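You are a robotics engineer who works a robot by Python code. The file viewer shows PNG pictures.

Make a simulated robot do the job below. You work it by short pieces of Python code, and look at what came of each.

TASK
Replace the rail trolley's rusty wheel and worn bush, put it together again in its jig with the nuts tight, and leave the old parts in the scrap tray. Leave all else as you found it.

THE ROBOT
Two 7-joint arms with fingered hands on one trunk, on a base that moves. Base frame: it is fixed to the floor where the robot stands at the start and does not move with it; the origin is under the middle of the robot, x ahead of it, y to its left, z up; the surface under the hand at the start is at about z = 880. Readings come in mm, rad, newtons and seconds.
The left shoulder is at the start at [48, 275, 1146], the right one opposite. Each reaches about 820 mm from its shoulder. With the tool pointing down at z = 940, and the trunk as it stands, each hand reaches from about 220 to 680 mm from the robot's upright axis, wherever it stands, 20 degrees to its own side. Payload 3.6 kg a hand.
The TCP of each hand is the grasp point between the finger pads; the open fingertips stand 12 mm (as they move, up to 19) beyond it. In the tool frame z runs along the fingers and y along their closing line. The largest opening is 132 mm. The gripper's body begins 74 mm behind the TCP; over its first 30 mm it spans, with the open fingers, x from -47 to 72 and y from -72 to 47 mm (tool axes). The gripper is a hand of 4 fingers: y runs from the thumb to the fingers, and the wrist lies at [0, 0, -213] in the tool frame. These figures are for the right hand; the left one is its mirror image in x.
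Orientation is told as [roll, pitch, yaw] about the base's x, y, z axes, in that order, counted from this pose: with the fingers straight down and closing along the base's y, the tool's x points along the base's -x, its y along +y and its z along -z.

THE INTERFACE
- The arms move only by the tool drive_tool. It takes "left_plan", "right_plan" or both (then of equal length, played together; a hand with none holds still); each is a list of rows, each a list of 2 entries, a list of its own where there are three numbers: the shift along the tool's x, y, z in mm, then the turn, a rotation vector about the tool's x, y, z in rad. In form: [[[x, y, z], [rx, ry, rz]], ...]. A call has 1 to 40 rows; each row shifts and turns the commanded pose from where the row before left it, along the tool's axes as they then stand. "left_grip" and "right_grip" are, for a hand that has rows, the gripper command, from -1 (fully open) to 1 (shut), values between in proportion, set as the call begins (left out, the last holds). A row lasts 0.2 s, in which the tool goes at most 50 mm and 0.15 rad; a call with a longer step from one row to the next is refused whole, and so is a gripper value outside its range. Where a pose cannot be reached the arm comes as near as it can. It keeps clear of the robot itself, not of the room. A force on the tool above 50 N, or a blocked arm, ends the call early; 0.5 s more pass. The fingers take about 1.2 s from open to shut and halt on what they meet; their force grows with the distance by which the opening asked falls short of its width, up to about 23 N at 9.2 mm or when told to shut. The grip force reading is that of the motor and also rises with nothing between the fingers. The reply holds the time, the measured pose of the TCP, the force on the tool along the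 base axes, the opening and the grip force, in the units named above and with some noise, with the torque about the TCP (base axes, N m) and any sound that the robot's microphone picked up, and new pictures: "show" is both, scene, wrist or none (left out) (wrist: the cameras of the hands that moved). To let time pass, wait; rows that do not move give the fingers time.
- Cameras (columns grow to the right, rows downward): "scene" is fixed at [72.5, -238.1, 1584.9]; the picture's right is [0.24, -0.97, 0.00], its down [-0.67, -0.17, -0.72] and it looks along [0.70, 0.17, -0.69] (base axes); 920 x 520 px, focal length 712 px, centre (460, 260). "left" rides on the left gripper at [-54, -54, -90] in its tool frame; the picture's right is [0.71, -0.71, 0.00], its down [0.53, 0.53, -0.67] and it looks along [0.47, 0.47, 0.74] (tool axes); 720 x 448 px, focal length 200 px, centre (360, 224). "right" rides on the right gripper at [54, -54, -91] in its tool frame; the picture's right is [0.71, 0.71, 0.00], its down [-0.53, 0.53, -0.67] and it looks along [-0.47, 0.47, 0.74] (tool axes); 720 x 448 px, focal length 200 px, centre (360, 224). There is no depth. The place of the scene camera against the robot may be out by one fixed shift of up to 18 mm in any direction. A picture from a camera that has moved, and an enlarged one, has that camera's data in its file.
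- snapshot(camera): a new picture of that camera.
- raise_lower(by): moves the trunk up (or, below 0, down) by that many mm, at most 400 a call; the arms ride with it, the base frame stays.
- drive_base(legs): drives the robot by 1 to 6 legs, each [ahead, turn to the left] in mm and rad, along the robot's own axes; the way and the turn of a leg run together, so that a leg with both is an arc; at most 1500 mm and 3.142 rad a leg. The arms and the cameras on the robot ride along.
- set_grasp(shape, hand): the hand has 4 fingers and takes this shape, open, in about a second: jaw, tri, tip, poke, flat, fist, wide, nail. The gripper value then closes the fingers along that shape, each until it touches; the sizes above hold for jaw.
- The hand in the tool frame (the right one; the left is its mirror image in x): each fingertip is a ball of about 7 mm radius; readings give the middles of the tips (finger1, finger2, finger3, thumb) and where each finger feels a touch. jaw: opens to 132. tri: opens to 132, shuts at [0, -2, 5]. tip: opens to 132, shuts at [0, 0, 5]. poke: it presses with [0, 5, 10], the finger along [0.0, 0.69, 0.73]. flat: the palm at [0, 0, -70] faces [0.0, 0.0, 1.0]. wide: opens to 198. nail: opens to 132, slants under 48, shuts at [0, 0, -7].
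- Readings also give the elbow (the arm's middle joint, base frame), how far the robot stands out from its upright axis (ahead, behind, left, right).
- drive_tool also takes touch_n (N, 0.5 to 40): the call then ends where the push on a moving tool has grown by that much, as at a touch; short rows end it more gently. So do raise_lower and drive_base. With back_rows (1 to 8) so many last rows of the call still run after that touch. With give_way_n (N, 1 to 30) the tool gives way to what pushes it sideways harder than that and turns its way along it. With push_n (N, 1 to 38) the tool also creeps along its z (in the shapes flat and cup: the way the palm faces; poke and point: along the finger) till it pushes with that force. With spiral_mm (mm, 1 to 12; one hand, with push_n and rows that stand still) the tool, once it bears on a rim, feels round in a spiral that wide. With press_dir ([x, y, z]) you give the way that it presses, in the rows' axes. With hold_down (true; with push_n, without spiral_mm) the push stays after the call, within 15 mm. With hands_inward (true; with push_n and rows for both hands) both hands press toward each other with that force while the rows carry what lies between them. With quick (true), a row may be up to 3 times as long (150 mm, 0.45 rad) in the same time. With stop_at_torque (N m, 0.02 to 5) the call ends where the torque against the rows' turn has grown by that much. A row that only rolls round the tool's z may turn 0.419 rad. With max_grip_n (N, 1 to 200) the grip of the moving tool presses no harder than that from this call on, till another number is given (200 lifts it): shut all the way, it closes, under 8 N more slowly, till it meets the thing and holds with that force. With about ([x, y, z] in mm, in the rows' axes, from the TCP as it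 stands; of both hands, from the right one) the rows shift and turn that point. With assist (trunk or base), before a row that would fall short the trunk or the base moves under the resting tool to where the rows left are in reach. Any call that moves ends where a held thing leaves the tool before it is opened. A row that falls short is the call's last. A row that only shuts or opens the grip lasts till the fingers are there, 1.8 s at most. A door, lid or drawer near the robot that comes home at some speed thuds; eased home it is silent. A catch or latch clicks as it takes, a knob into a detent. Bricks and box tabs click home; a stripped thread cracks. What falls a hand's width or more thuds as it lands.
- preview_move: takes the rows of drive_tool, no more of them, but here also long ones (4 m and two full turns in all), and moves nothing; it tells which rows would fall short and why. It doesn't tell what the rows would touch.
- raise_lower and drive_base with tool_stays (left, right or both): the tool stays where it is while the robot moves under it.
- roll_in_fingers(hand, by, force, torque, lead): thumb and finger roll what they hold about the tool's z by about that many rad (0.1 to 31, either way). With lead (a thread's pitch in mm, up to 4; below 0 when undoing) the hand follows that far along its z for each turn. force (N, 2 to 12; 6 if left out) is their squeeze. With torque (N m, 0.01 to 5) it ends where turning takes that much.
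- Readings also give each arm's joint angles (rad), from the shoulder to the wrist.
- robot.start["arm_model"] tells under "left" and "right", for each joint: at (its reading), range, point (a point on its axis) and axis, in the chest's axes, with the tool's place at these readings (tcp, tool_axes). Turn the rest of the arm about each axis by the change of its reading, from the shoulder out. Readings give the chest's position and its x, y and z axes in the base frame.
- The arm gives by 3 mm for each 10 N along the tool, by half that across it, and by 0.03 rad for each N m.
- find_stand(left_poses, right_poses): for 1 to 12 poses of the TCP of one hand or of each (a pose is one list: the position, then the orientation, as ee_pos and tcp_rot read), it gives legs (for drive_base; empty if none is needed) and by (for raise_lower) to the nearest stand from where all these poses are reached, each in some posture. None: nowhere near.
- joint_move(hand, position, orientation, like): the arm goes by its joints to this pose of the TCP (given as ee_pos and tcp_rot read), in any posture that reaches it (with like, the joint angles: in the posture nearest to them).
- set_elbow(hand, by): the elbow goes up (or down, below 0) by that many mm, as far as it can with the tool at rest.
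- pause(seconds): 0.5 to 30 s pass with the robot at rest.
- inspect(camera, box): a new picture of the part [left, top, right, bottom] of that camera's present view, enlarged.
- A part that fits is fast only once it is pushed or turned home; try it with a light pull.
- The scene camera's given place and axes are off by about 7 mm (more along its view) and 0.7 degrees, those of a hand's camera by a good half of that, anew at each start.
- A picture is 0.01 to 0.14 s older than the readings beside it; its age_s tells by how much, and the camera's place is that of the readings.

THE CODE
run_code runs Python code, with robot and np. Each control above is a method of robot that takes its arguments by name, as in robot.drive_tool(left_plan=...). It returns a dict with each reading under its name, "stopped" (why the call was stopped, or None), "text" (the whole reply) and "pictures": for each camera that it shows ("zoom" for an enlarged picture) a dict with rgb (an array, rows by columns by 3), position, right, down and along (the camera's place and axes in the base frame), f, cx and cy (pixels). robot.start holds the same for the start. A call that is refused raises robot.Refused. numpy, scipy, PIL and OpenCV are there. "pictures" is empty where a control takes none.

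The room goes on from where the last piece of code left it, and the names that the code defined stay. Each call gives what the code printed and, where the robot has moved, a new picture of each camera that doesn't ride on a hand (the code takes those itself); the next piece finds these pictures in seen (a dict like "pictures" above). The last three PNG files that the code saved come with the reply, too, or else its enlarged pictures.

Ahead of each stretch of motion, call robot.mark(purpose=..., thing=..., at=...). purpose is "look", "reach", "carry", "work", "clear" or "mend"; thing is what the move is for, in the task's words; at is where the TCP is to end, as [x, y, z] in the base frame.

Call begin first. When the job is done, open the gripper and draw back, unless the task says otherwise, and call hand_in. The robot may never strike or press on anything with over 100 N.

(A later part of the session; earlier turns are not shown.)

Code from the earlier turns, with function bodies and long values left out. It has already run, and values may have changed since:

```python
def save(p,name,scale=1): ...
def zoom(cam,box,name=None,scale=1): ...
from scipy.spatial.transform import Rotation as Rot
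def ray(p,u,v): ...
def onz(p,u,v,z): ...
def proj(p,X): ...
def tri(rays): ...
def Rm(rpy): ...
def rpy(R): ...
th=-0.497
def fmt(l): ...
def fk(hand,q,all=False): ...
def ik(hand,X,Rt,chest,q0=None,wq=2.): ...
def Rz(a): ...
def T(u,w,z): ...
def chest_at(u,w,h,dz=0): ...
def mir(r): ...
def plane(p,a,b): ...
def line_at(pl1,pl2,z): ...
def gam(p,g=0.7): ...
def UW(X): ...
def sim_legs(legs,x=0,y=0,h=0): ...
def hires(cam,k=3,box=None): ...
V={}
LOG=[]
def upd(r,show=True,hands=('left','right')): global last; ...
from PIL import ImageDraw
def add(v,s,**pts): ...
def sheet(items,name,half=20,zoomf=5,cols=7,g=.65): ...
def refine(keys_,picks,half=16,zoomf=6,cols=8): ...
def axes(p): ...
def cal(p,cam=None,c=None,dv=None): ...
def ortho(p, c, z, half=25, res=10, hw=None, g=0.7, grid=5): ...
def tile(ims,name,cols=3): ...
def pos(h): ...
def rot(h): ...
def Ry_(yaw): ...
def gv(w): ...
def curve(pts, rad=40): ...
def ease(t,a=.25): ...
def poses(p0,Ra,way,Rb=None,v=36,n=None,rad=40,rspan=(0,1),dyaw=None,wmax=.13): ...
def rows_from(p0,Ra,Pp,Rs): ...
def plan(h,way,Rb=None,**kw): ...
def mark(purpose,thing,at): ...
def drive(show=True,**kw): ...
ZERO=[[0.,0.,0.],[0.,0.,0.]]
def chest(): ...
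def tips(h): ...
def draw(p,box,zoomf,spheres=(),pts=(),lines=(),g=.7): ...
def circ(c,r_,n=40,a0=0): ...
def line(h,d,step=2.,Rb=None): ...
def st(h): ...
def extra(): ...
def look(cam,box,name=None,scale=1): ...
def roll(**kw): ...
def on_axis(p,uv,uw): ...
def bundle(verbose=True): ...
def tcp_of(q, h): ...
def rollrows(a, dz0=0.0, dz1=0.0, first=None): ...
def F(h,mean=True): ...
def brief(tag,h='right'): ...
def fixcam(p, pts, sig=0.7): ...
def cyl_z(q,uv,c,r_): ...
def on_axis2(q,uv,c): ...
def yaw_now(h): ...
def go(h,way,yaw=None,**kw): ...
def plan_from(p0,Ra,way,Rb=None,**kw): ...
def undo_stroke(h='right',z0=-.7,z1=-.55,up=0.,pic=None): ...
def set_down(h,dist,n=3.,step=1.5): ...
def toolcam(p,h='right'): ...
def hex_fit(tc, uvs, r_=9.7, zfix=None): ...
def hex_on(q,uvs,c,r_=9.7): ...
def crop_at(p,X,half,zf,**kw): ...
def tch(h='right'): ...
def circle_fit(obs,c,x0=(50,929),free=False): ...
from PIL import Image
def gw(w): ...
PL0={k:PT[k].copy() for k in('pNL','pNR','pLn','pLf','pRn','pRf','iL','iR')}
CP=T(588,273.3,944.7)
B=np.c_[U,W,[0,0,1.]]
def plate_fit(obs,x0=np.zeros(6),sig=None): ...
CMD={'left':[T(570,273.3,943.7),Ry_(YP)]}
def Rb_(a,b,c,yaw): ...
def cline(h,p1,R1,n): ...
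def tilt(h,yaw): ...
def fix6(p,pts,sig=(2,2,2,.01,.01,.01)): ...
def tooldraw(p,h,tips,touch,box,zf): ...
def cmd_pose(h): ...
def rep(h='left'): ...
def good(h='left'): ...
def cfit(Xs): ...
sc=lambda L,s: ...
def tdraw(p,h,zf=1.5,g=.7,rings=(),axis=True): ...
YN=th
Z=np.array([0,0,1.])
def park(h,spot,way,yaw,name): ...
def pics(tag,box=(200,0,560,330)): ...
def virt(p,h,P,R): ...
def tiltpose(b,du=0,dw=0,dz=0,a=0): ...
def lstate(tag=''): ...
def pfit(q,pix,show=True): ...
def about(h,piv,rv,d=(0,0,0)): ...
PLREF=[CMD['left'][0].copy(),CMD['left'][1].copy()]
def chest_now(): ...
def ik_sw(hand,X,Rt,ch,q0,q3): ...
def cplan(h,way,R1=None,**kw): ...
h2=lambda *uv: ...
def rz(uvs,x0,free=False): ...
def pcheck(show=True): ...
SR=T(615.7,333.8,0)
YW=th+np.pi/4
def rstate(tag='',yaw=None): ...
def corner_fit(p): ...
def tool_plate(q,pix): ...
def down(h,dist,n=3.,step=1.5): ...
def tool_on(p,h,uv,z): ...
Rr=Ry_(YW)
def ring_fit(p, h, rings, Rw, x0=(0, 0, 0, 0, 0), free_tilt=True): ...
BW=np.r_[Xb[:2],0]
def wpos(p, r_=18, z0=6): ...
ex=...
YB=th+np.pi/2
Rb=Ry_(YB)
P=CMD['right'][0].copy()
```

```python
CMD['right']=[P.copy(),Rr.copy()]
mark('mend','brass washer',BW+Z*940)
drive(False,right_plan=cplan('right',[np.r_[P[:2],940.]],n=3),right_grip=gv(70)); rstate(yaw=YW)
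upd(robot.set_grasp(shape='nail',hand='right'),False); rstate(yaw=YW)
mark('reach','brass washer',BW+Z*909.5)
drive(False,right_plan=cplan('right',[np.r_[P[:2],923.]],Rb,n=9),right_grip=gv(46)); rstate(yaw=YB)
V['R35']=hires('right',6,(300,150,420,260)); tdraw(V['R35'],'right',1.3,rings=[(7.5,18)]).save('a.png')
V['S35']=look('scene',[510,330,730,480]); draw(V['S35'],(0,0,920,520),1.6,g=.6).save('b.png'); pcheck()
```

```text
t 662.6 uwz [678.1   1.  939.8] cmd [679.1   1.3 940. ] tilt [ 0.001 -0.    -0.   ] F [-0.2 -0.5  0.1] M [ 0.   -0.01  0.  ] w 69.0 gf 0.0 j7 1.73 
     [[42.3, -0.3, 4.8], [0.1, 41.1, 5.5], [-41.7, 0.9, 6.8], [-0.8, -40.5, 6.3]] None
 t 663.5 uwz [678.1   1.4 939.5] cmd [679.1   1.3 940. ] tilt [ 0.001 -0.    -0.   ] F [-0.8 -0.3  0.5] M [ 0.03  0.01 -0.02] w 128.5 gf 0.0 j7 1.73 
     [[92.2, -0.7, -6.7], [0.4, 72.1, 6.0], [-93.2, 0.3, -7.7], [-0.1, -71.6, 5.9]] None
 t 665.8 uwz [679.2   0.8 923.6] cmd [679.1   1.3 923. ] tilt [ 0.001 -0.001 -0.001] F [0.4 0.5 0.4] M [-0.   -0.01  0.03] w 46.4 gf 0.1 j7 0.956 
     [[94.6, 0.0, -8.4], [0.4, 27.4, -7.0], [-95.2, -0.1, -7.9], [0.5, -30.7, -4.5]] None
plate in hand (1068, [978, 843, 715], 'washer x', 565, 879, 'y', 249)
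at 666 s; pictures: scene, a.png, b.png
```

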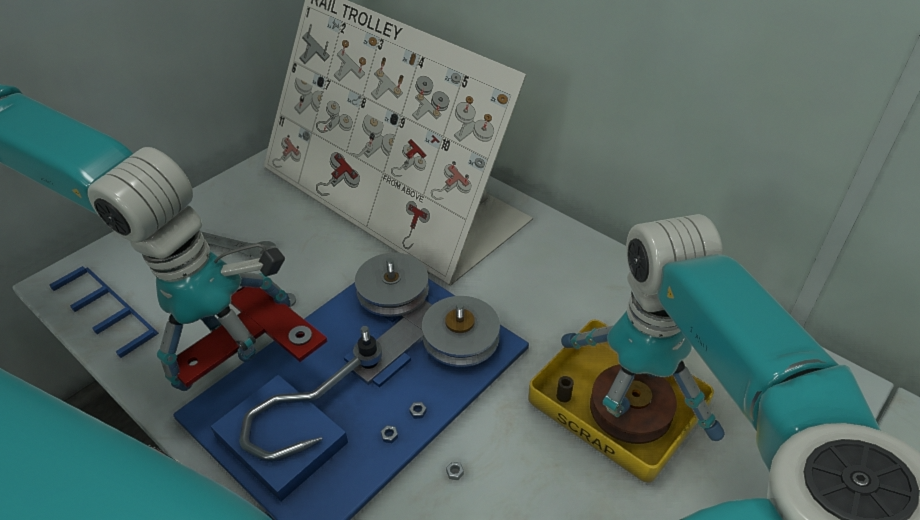

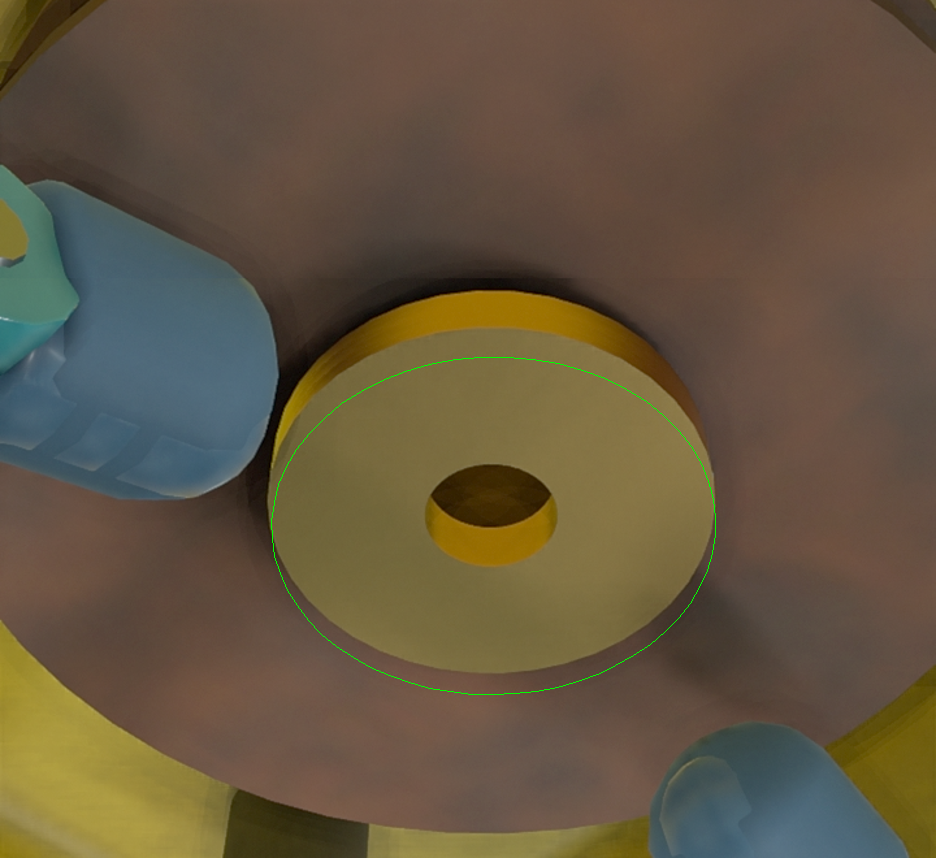

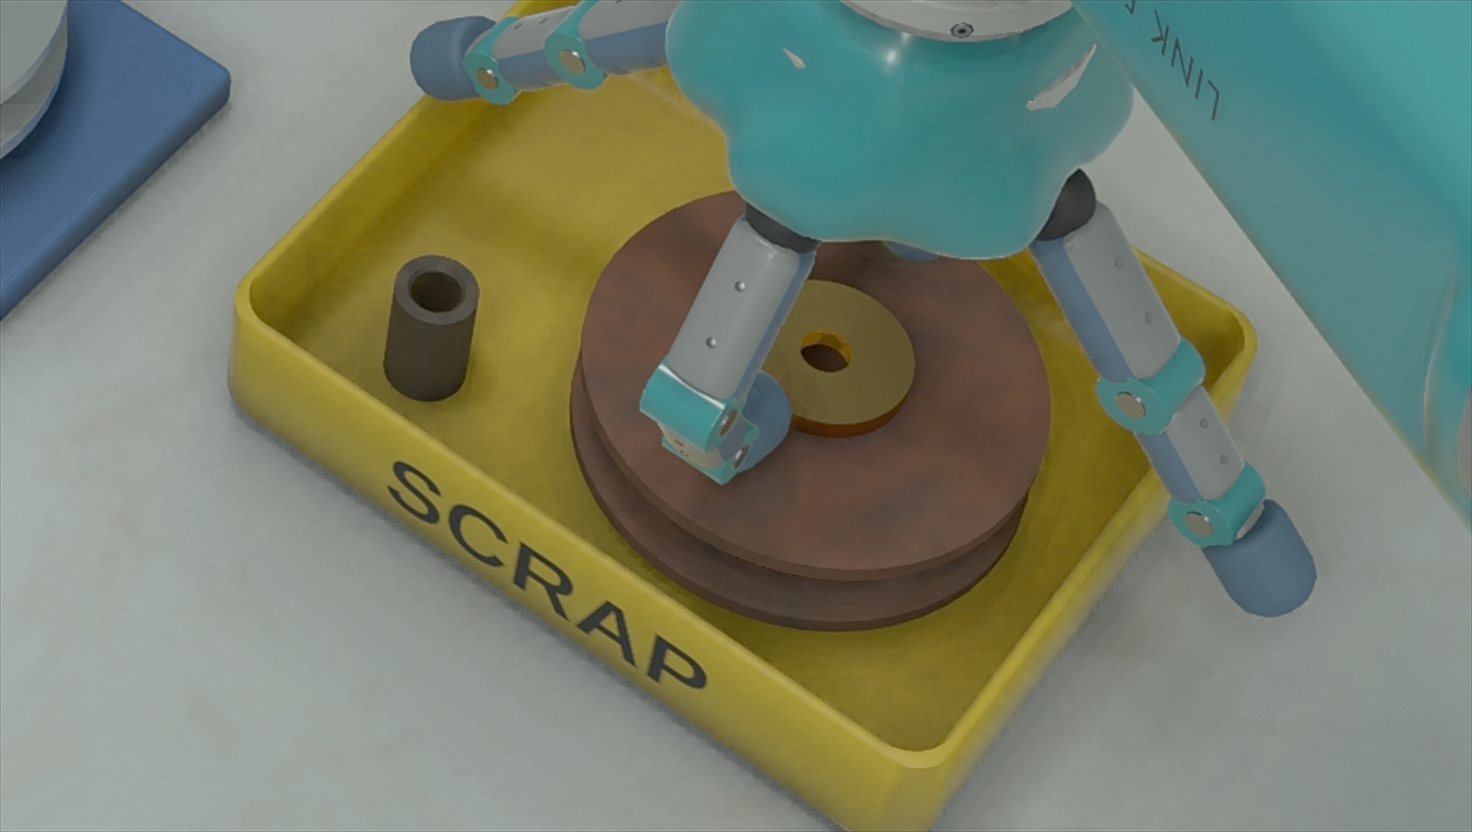

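```python
k=1/1.3
x,res=ring_fit(V['R35'],'right',[(18,0,[(268*k,503*k),(715*k,500*k),(492*k,327*k),(492*k,673*k)])],Rb,(0,0,-8,0,0),False); print(x,res)
d=np.clip(x[:2],-3,3)*.9
P=CMD['right'][0]+T(d[0],d[1],0); P[2]=912.
drive(False,right_plan=cplan('right',[P],n=3)); rstate(yaw=YB)
drive(False,right_plan=[ZERO]*3,push_n=3); rstate(yaw=YB)
drive(False,right_plan=[ZERO]*4,push_n=3,right_grip=gv(20),max_grip_n=5); rstate(yaw=YB)
CMD['right'][0]=cmd_pose('right')[0]; print(UW(CMD['right'][0]))
V['R36']=look('right',[300,190,420,265])
mark('carry','brass washer',SR+Z*932)
drive(False,right_plan=cline('right',CMD['right'][0]+Z*8,Rb,2)); rstate(yaw=YB)
V['R37']=look('right',[300,190,420,265])
Image.fromarray(np.vstack([np.asarray(tdraw(V[k_],'right',1.4,rings=[(-6,18),(-6,5.3)])) for k_ in('R36','R37')])).save('a.png')
V['S37']=look('scene',[560,340,700,450]); draw(V['S37'],(0,0,920,520),1.6,g=.6).save('b.png')
```

```text
[ 1.669 -1.37  -8.127  0.     0.   ] [-0.03 -0.03  0.03  0.03]
 t 666.9 uwz [682.4   0.4 911.5] cmd [680.6   0.  912. ] tilt [-0.    -0.001 -0.005] F [ 0.1 -0.4 -0.3] M [-0.02 -0.01  0.  ] w 47.7 gf 0.1 j7 0.951 
     [[96.5, 0.0, -10.5], [1.2, 30.1, -6.9], [-95.2, -0.1, -7.9], [-0.2, -30.4, -6.5]] None
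 t 668.0 uwz [680.7   1.2 909.8] cmd [680.6   0.  912. ] tilt [ 0.002 -0.001 -0.005] F [-0.  -0.3  0.8] M [-0.02  0.04  0.02] w 47.7 gf 0.2 j7 0.953 
     [[96.5, 0.0, -10.5], [1.2, 30.1, -6.9], [-94.1, 0.6, -7.0], [-0.2, -30.4, -6.5]] [None, [0.7, 25.5, 0.0], None, [-0.3, -25.4, 0.4]]
 t 669.7 uwz [680.9   0.5 908.3] cmd [680.6   0.  912. ] tilt [ 0.013 -0.001 -0.002] F [-0.3 -1.   2.7] M [ 0.41 -0.    0.  ] w 30.2 gf 5.3 j7 0.948 
     [[83.5, -0.3, 0.1], [-0.2, 20.3, -6.7], [-93.3, -0.1, -7.5], [-0.2, -21.7, -7.1]] [None, [-0.3, 16.2, -6.4], [-100.3, -0.3, -4.9], [0.0, -16.5, -6.8]]
[680.441  -0.094 907.964]
 t 670.6 uwz [680.1  -0.9 915.5] cmd [680.4  -0.1 916. ] tilt [ 0.003  0.002 -0.002] F [0.3 0.5 0.7] M [0.01 0.02 0.  ] w 29.9 gf 3.0 j7 0.949 
     [[82.8, 0.1, 0.5], [-0.2, 20.3, -6.7], [-85.6, 0.2, -1.5], [-0.2, -21.7, -7.1]] [None, [-0.4, 15.4, -7.3], None, [0.0, -16.3, -6.0]]
at 671 s; pictures: scene, a.png, b.png
```

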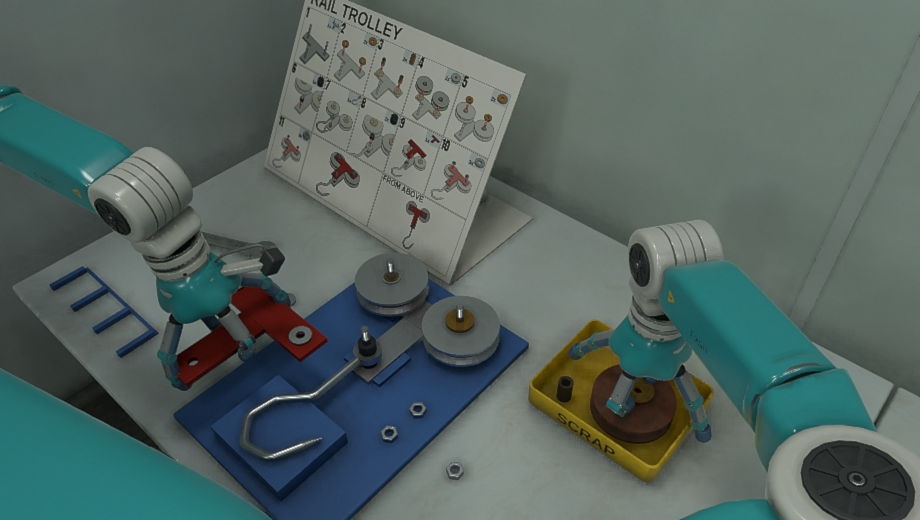

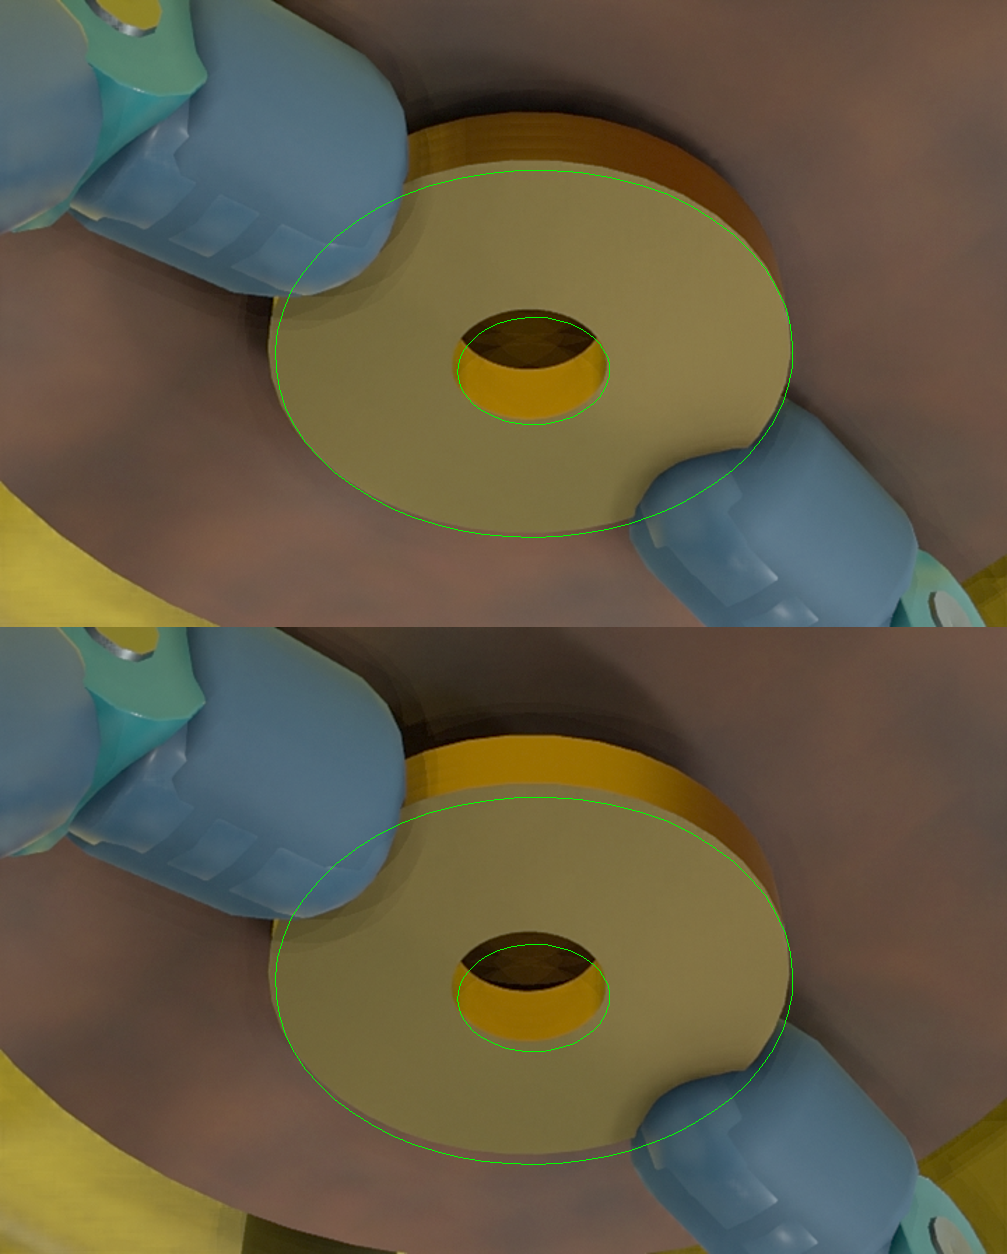

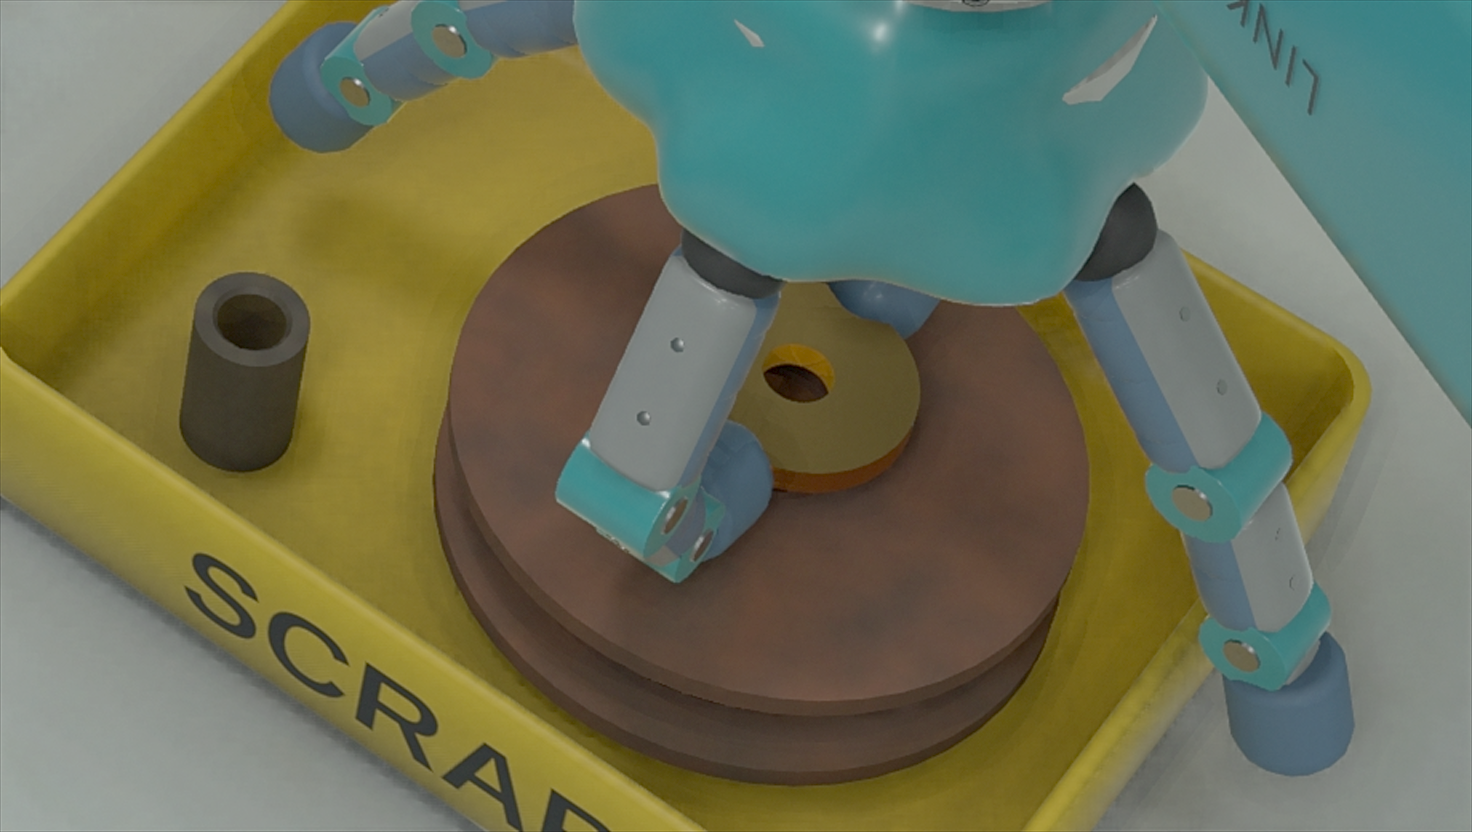

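```python
k=1/1.4
x,res=ring_fit(V['R37'],'right',[(18,0,[(268*k,345*k),(790*k,345*k),(530*k,156*k),(530*k,528*k)])],Rb,(0,0,6,0,0),False); print(x,res)
ot=Rb.T@B@x[:3]; print('washer in tool',ot); o=Rr@ot; o[2]=0
P=CMD['right'][0].copy()
drive(False,right_plan=cplan('right',[P+Z*66,SR-o+Z*990,SR-o+Z*966],Rr,n=15,rad=25,rspan=(.15,.9))); rstate(yaw=YW)
V['R38']=hires('right',6,(300,150,420,265)); tdraw(V['R38'],'right',1.4,rings=[(-6,18),(-6,5.3),(4.65,4),(34.2,9),(35.3,13)]).save('a.png')
V['S38']=look('scene',[350,225,430,305]); draw(V['S38'],(0,0,920,520),1.6,g=.6,lines=[circ(SR+Z*972,18),circ(SR+Z*972,5.3)]).save('b.png')
```

```text
[ 1.079 -0.559  6.045 -0.    -0.   ] [ 0.03  0.03 -0.03 -0.03]
washer in tool [ 0.559 -1.079 -6.045]
 t 674.1 uwz [617.2 336.  966.1] cmd [615.3 335.  966. ] tilt [ 0.002 -0.001  0.001] F [ 0.2 -0.6 -1.3] M [ 0.03 -0.02 -0.02] w 29.9 gf 3.1 j7 2.002 
     [[86.0, -0.5, -0.5], [-0.2, 20.3, -6.7], [-88.0, 0.2, -3.3], [-0.2, -21.7, -7.1]] [None, [-0.4, 15.9, -7.4], None, [0.9, -16.5, -7.1]]
at 674 s; pictures: scene, a.png, b.png
```

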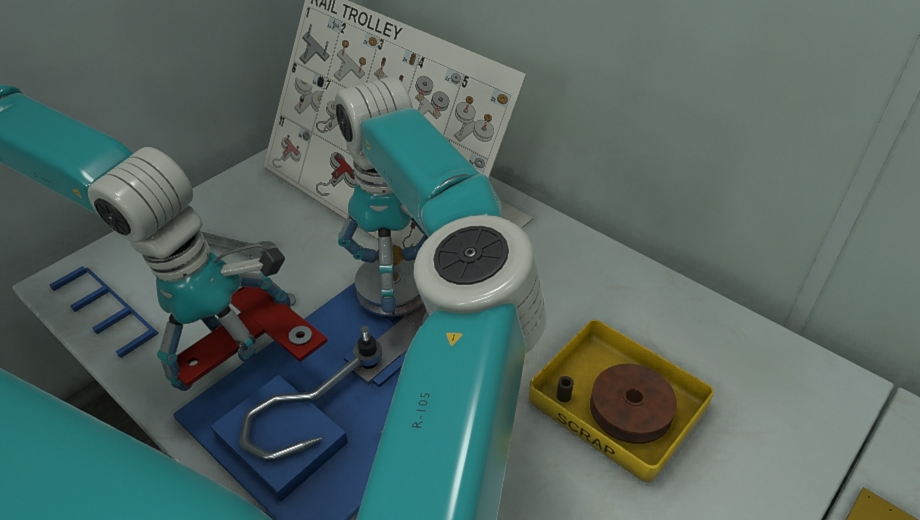

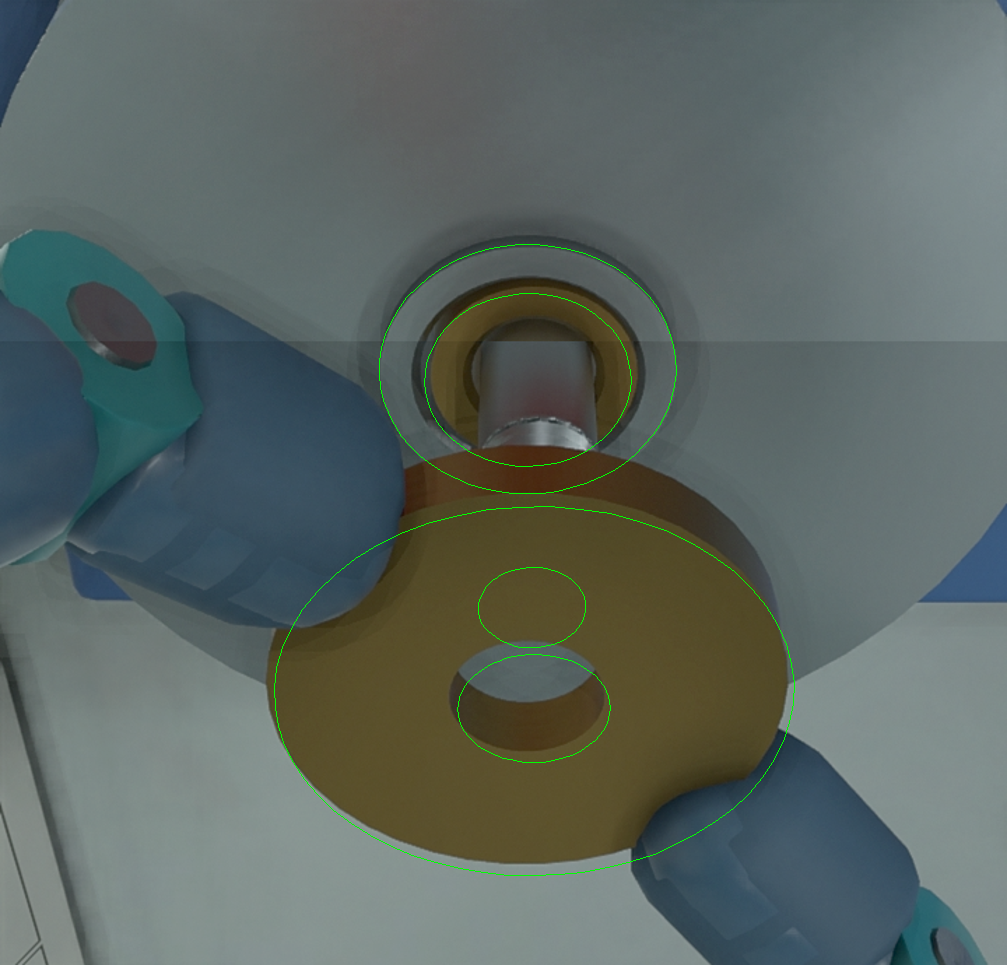

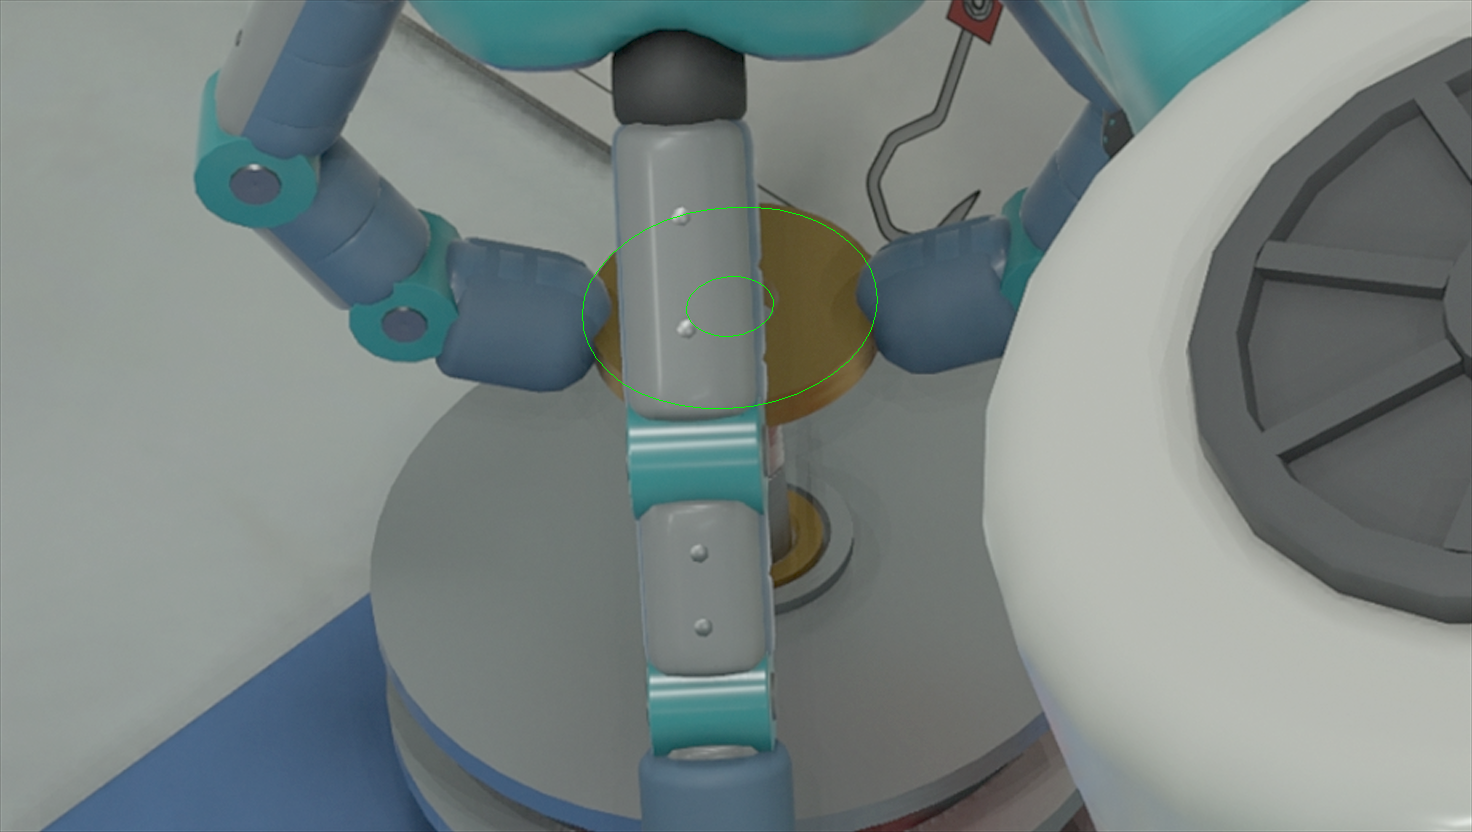

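```python
P=CMD['right'][0]+T(-1.05,0.5,0)
mark('work','brass washer',np.r_[P[:2],930.5])
zs=lambda z:np.r_[P[:2],z]
drive(False,right_plan=cline('right',zs(963),Rr,2)+cline('right',zs(956),Rr,4)+cline('right',zs(934),Rr,5)+cline('right',zs(930.5),Rr,2),touch_n=2.5); rstate(yaw=YW)
if last['stopped']: CMD['right'][0]=cmd_pose('right')[0]
V['R39']=hires('right',6,(300,170,420,285)); tdraw(V['R39'],'right',1.4,rings=[(-6,18),(-6,5.3)]).save('a.png')
V['S39']=look('scene',[350,235,430,315]); draw(V['S39'],(0,0,920,520),1.6,g=.6,lines=[circ(SR+Z*936.9,18)]).save('b.png'); pcheck()
```

```text
t 677.2 uwz [615.6 336.4 930.9] cmd [614.3 335.5 930.5] tilt [ 0.002 -0.001  0.001] F [ 0.1 -0.8 -0.1] M [-0.03  0.02  0.  ] w 29.7 gf 3.2 j7 2.012 
     [[86.0, -0.5, -0.5], [0.4, 19.6, -6.9], [-88.0, 0.2, -3.3], [0.3, -22.6, -6.2]] [None, [0.3, 14.9, -7.3], None, [0.5, -18.0, -6.5]]
plate in hand (1058, [974, 840, 713], 'washer x', 565, 875, 'y', 250)
at 677 s; pictures: scene, a.png, b.png
```

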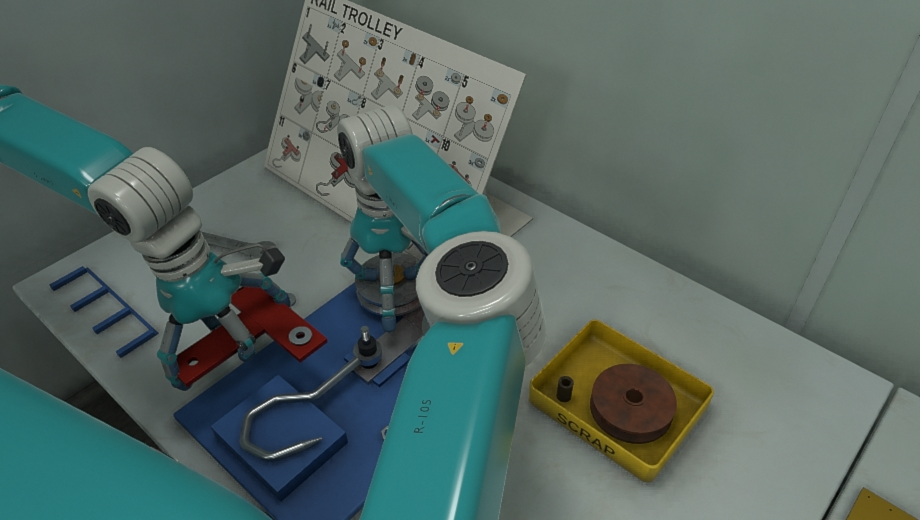

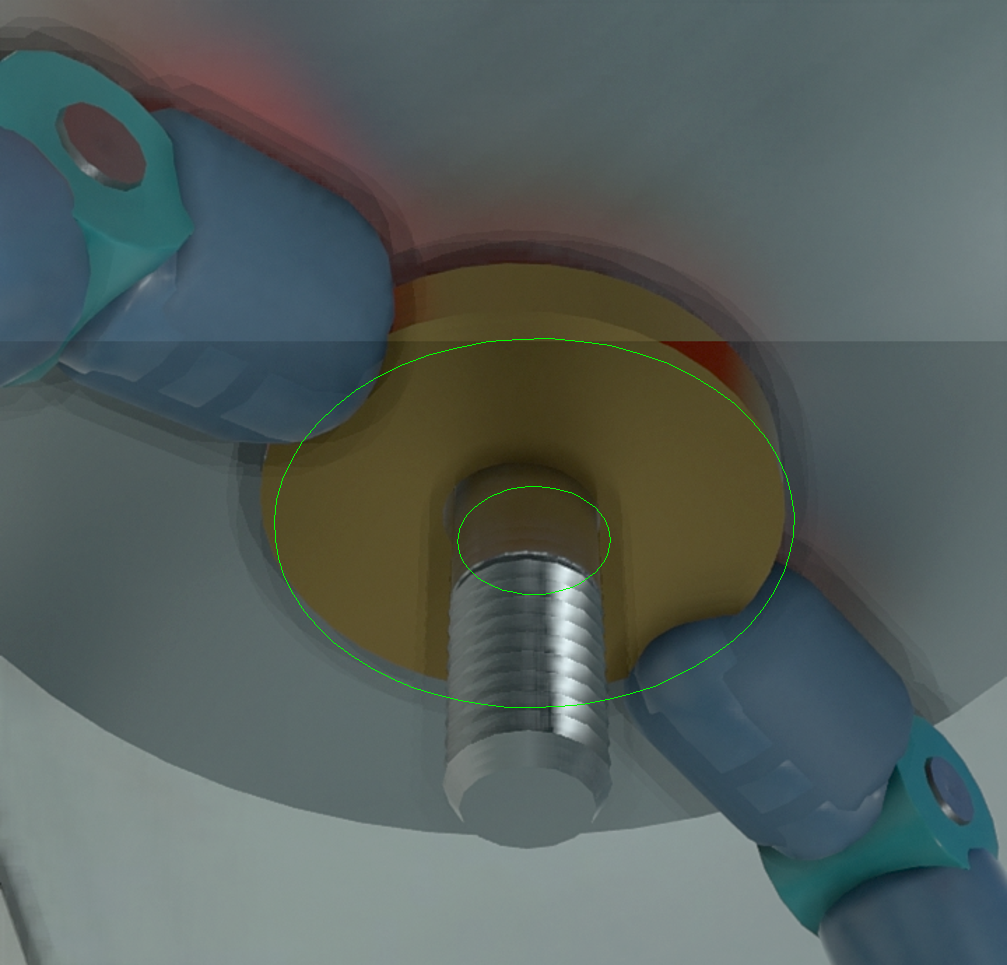

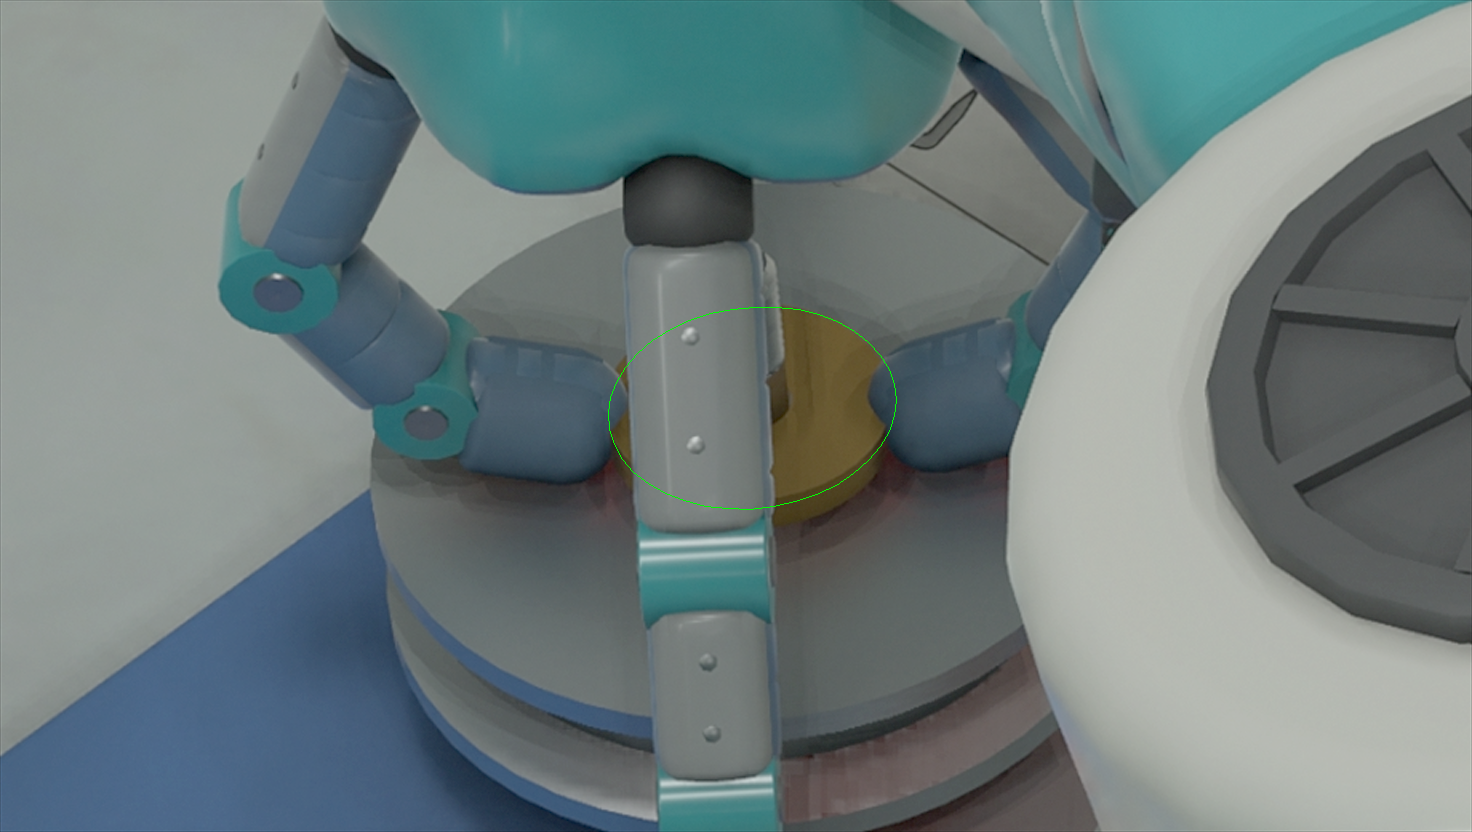

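```python
P=CMD['right'][0].copy()
RW=T(488,25,945)
mark('clear','brass washer',RW)
drive(False,right_plan=[ZERO]+cplan('right',[P+Z*62,T(520,80,990),RW],n=14,rad=18),right_grip=gv(50)); rstate(yaw=YW)
V['Ls9']=hires('left',4,(200,0,560,330)); p=V['Ls9']
bx=[(1010,0,1110,100),(525,555,625,655),(310,795,410,895),(800,1150,900,1250),(820,1030,920,1130)]
def tiles(p,bx=bx,zf=3):
    out=[]
    for b in bx:
        im=draw(p,b,zf,g=.6); dr=ImageDraw.Draw(im)
        for gx in range((b[0]//20+1)*20,b[2],20):
            for gy in range((b[1]//20+1)*20,b[3],20):
                x_,y_=(gx-b[0])*zf,(gy-b[1])*zf; dr.line([x_-2,y_,x_+2,y_],fill=(0,255,0)); dr.line([x_,y_-2,x_,y_+2],fill=(0,255,0))
        out.append(np.asarray(im))
    return np.hstack(out)
Image.fromarray(np.vstack([tiles(V['Lref']),tiles(p)])).save('a.png')
V['S40']=look('scene',[150,235,510,400]); draw(V['S40'],(0,0,920,520),2,g=.6,lines=[circ(SR+Z*936.9,18)]).save('b.png'); lstate()
```

```text
t 681.5 uwz [488.7  25.9 943.8] cmd [488.  25. 945.] tilt [0.004 0.001 0.001] F [ 0.2 -0.7 -0.1] M [0.   0.   0.01] w 49.9 gf 0.1 j7 2.344 
     [[95.7, -0.7, -8.9], [-0.1, 31.6, -5.9], [-91.5, 0.3, -6.4], [0.3, -32.7, -5.9]] None
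 t 681.5 uwz [398.841 365.594 966.9  ] tilt [-0.163 -0.096  0.004] F [ 0.615  0.334 -7.1  ] Fi [ 0.615  0.334 -7.1  ] M [-0.03  0.18  0.04] w 61.2 gf 19.1 
     [[-72.0, 0.4, 0.0], [0.2, 7.0, -3.2], [63.2, 0.1, 0.9], [0.5, -23.4, 0.9]] [[-73.7, 0.0, -4.5], [0.0, 18.7, -10.1], [67.8, 0.1, -22.0], [-0.1, -20.2, -1.9]]
at 682 s; pictures: scene, a.png, b.png
```

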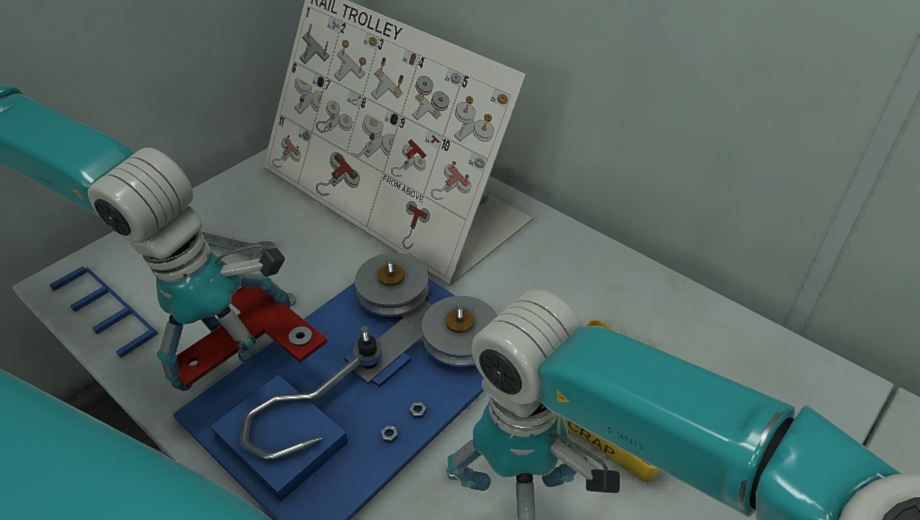

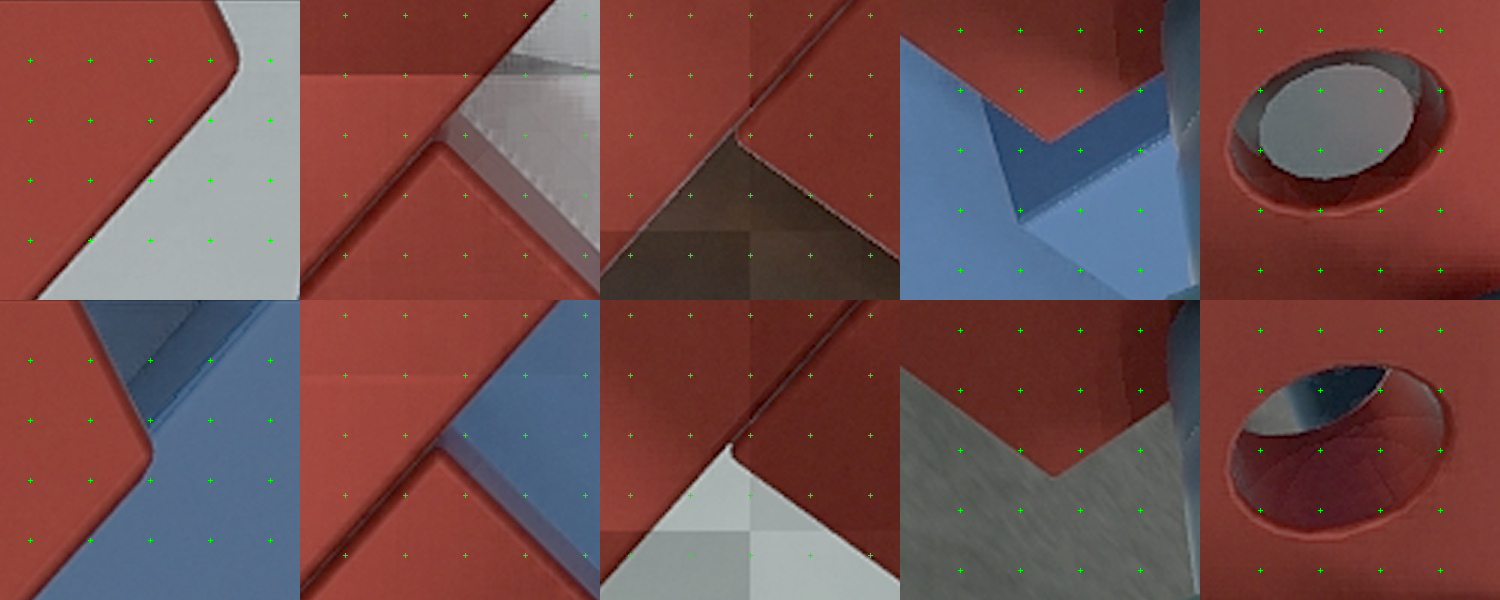

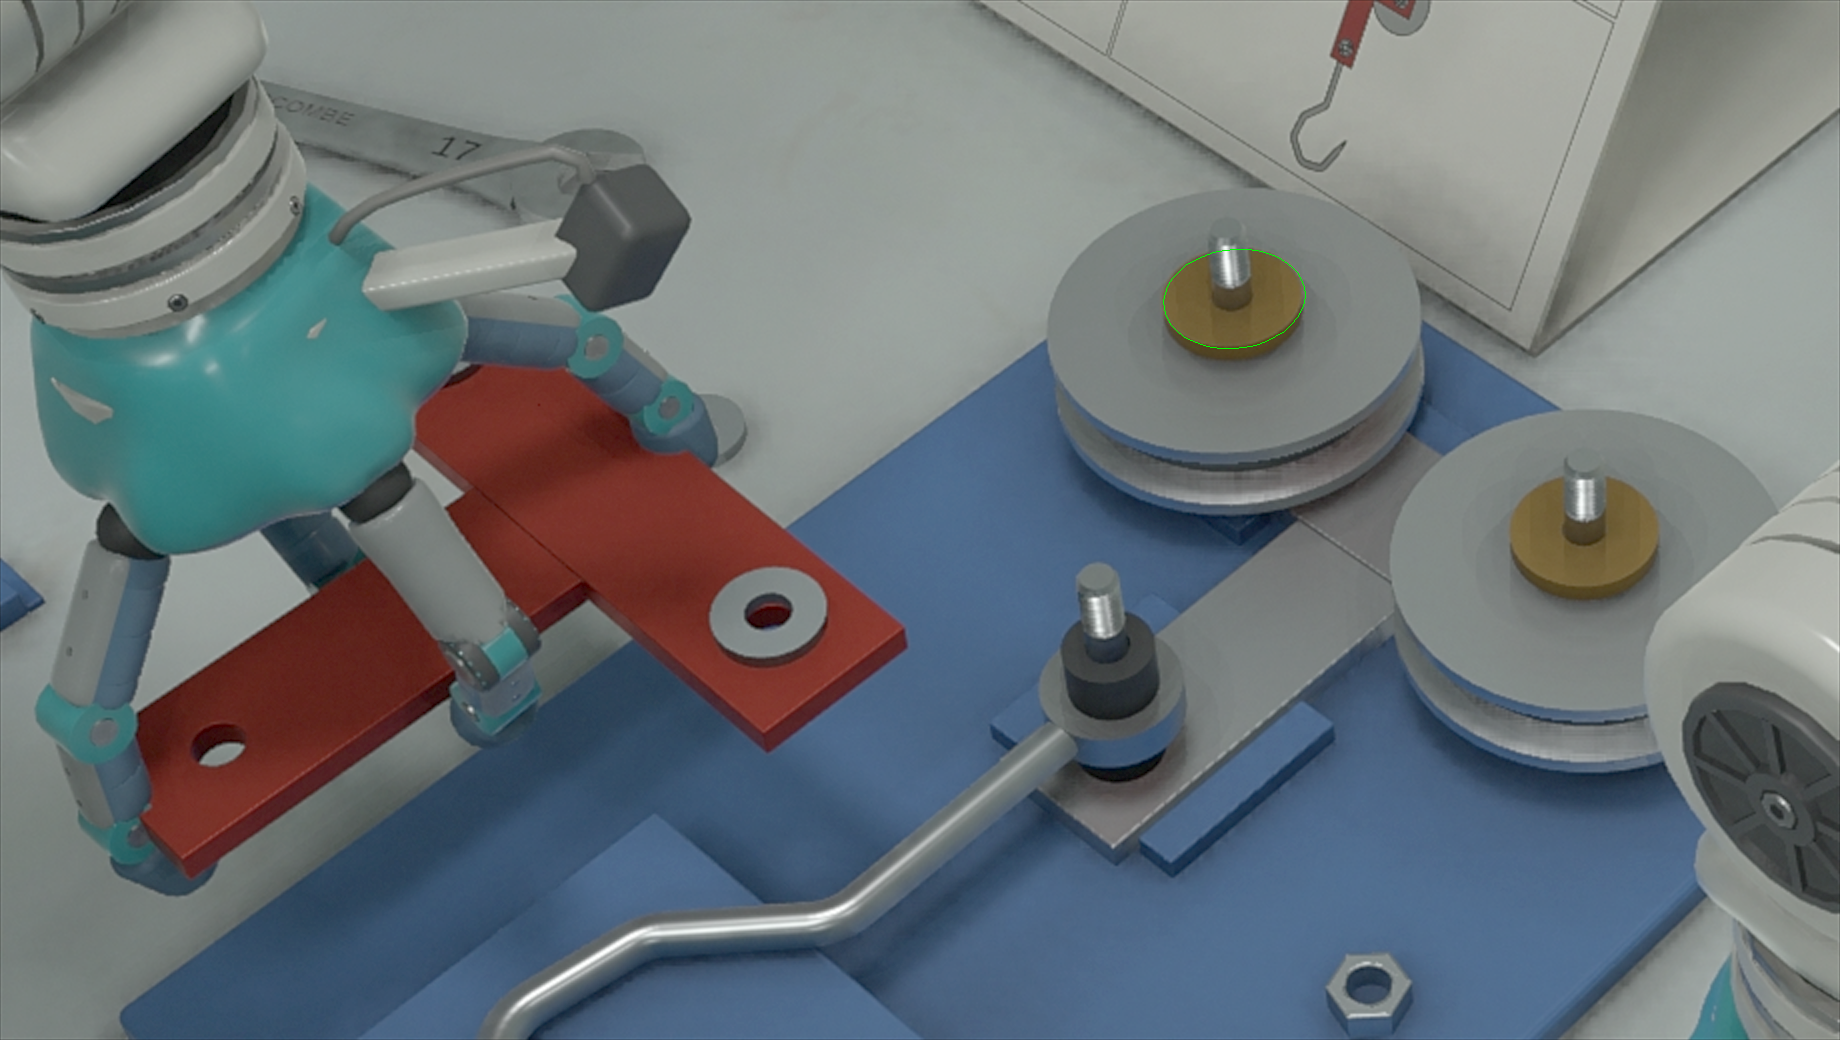

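```python
PL0['hH']=T(515.6,273.4,944.7)
ref=dict(pRn=(1090.3,21.7),iR=(571,601),iL=(355.3,841),pNL=(850.3,1197.7),hH=(866.7,1074.3))
now=dict(pRn=(1061.3,52),iR=(571,603.3),iL=(353.7,845.7),pNL=(851.3,1209),hH=(866.7,1081))
xr,res=tool_plate(V['Lref'],ref); print('ref',np.round(xr[:3],2),np.round(xr[3:]*1000),res)
xn,res=tool_plate(V['Ls9'],now); print('now',np.round(xn[:3],2),np.round(xn[3:]*1000),res)
def hand_for(xn,xt):
    # hand pose that puts the plate (pose xn when the hand is at PLREF) at pose xt
    Rn=Rot.from_rotvec(B@xn[3:]).as_matrix(); Rt=Rot.from_rotvec(B@xt[3:]).as_matrix(); D=Rt@Rn.T
    return CP+B@xt[:3]+D@(PLREF[0]-(CP+B@xn[:3])), D@PLREF[1]
PH,RH=hand_for(xn,xr); print(UW(PH),B.T@Rot.from_matrix(RH@Ry_(YN).T).as_rotvec())
P,R=CMD['left']
mark('carry','red plate',PH)
drive(False,left_plan=cplan('left',[P+Z*24,T(530,288,993),PH+Z*40,PH+Z*12.5],RH,n=20,rad=18,rspan=(0,.5)))
lstate()
def lpics(tag):
    V['L'+tag]=hires('left',4,(200,0,560,330)); draw(V['L'+tag],(0,0,1440,1320),1,g=.6).save('a.png')
    V['S'+tag]=look('scene',[320,235,500,375]); draw(V['S'+tag],(0,0,920,520),2,g=.6).save('c.png')
lpics('p0')
```

```text
ref [ 0.81 -0.67 20.33] [-5. -2.  4.] [-0.09 -0.13  0.31  0.1   0.06  0.02  0.07  0.05 -0.31  0.02]
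now [ 0.58 -0.24 19.98] [41. 13.  3.] [-0.05 -0.11  0.25  0.1   0.07  0.03  0.13  0.12 -0.38 -0.09]
[564.987 272.799 951.687] [-0.21  -0.115  0.009]
 t 686.0 uwz [563.645 272.965 963.   ] tilt [-0.205 -0.113  0.004] F [ 0.48   0.374 -7.2  ] Fi [ 0.48   0.374 -7.2  ] M [-0.01  0.17 -0.03] w 61.8 gf 19.0 
     [[-72.0, 0.4, 0.0], [0.7, 6.7, -3.5], [63.2, 0.1, 0.9], [0.5, -23.4, 0.9]] [[-73.2, -0.5, -3.7], [0.0, 18.9, -11.6], [68.4, 0.4, -22.2], [0.5, -19.6, -2.1]]
at 686 s; pictures: scene, a.png, c.png
```

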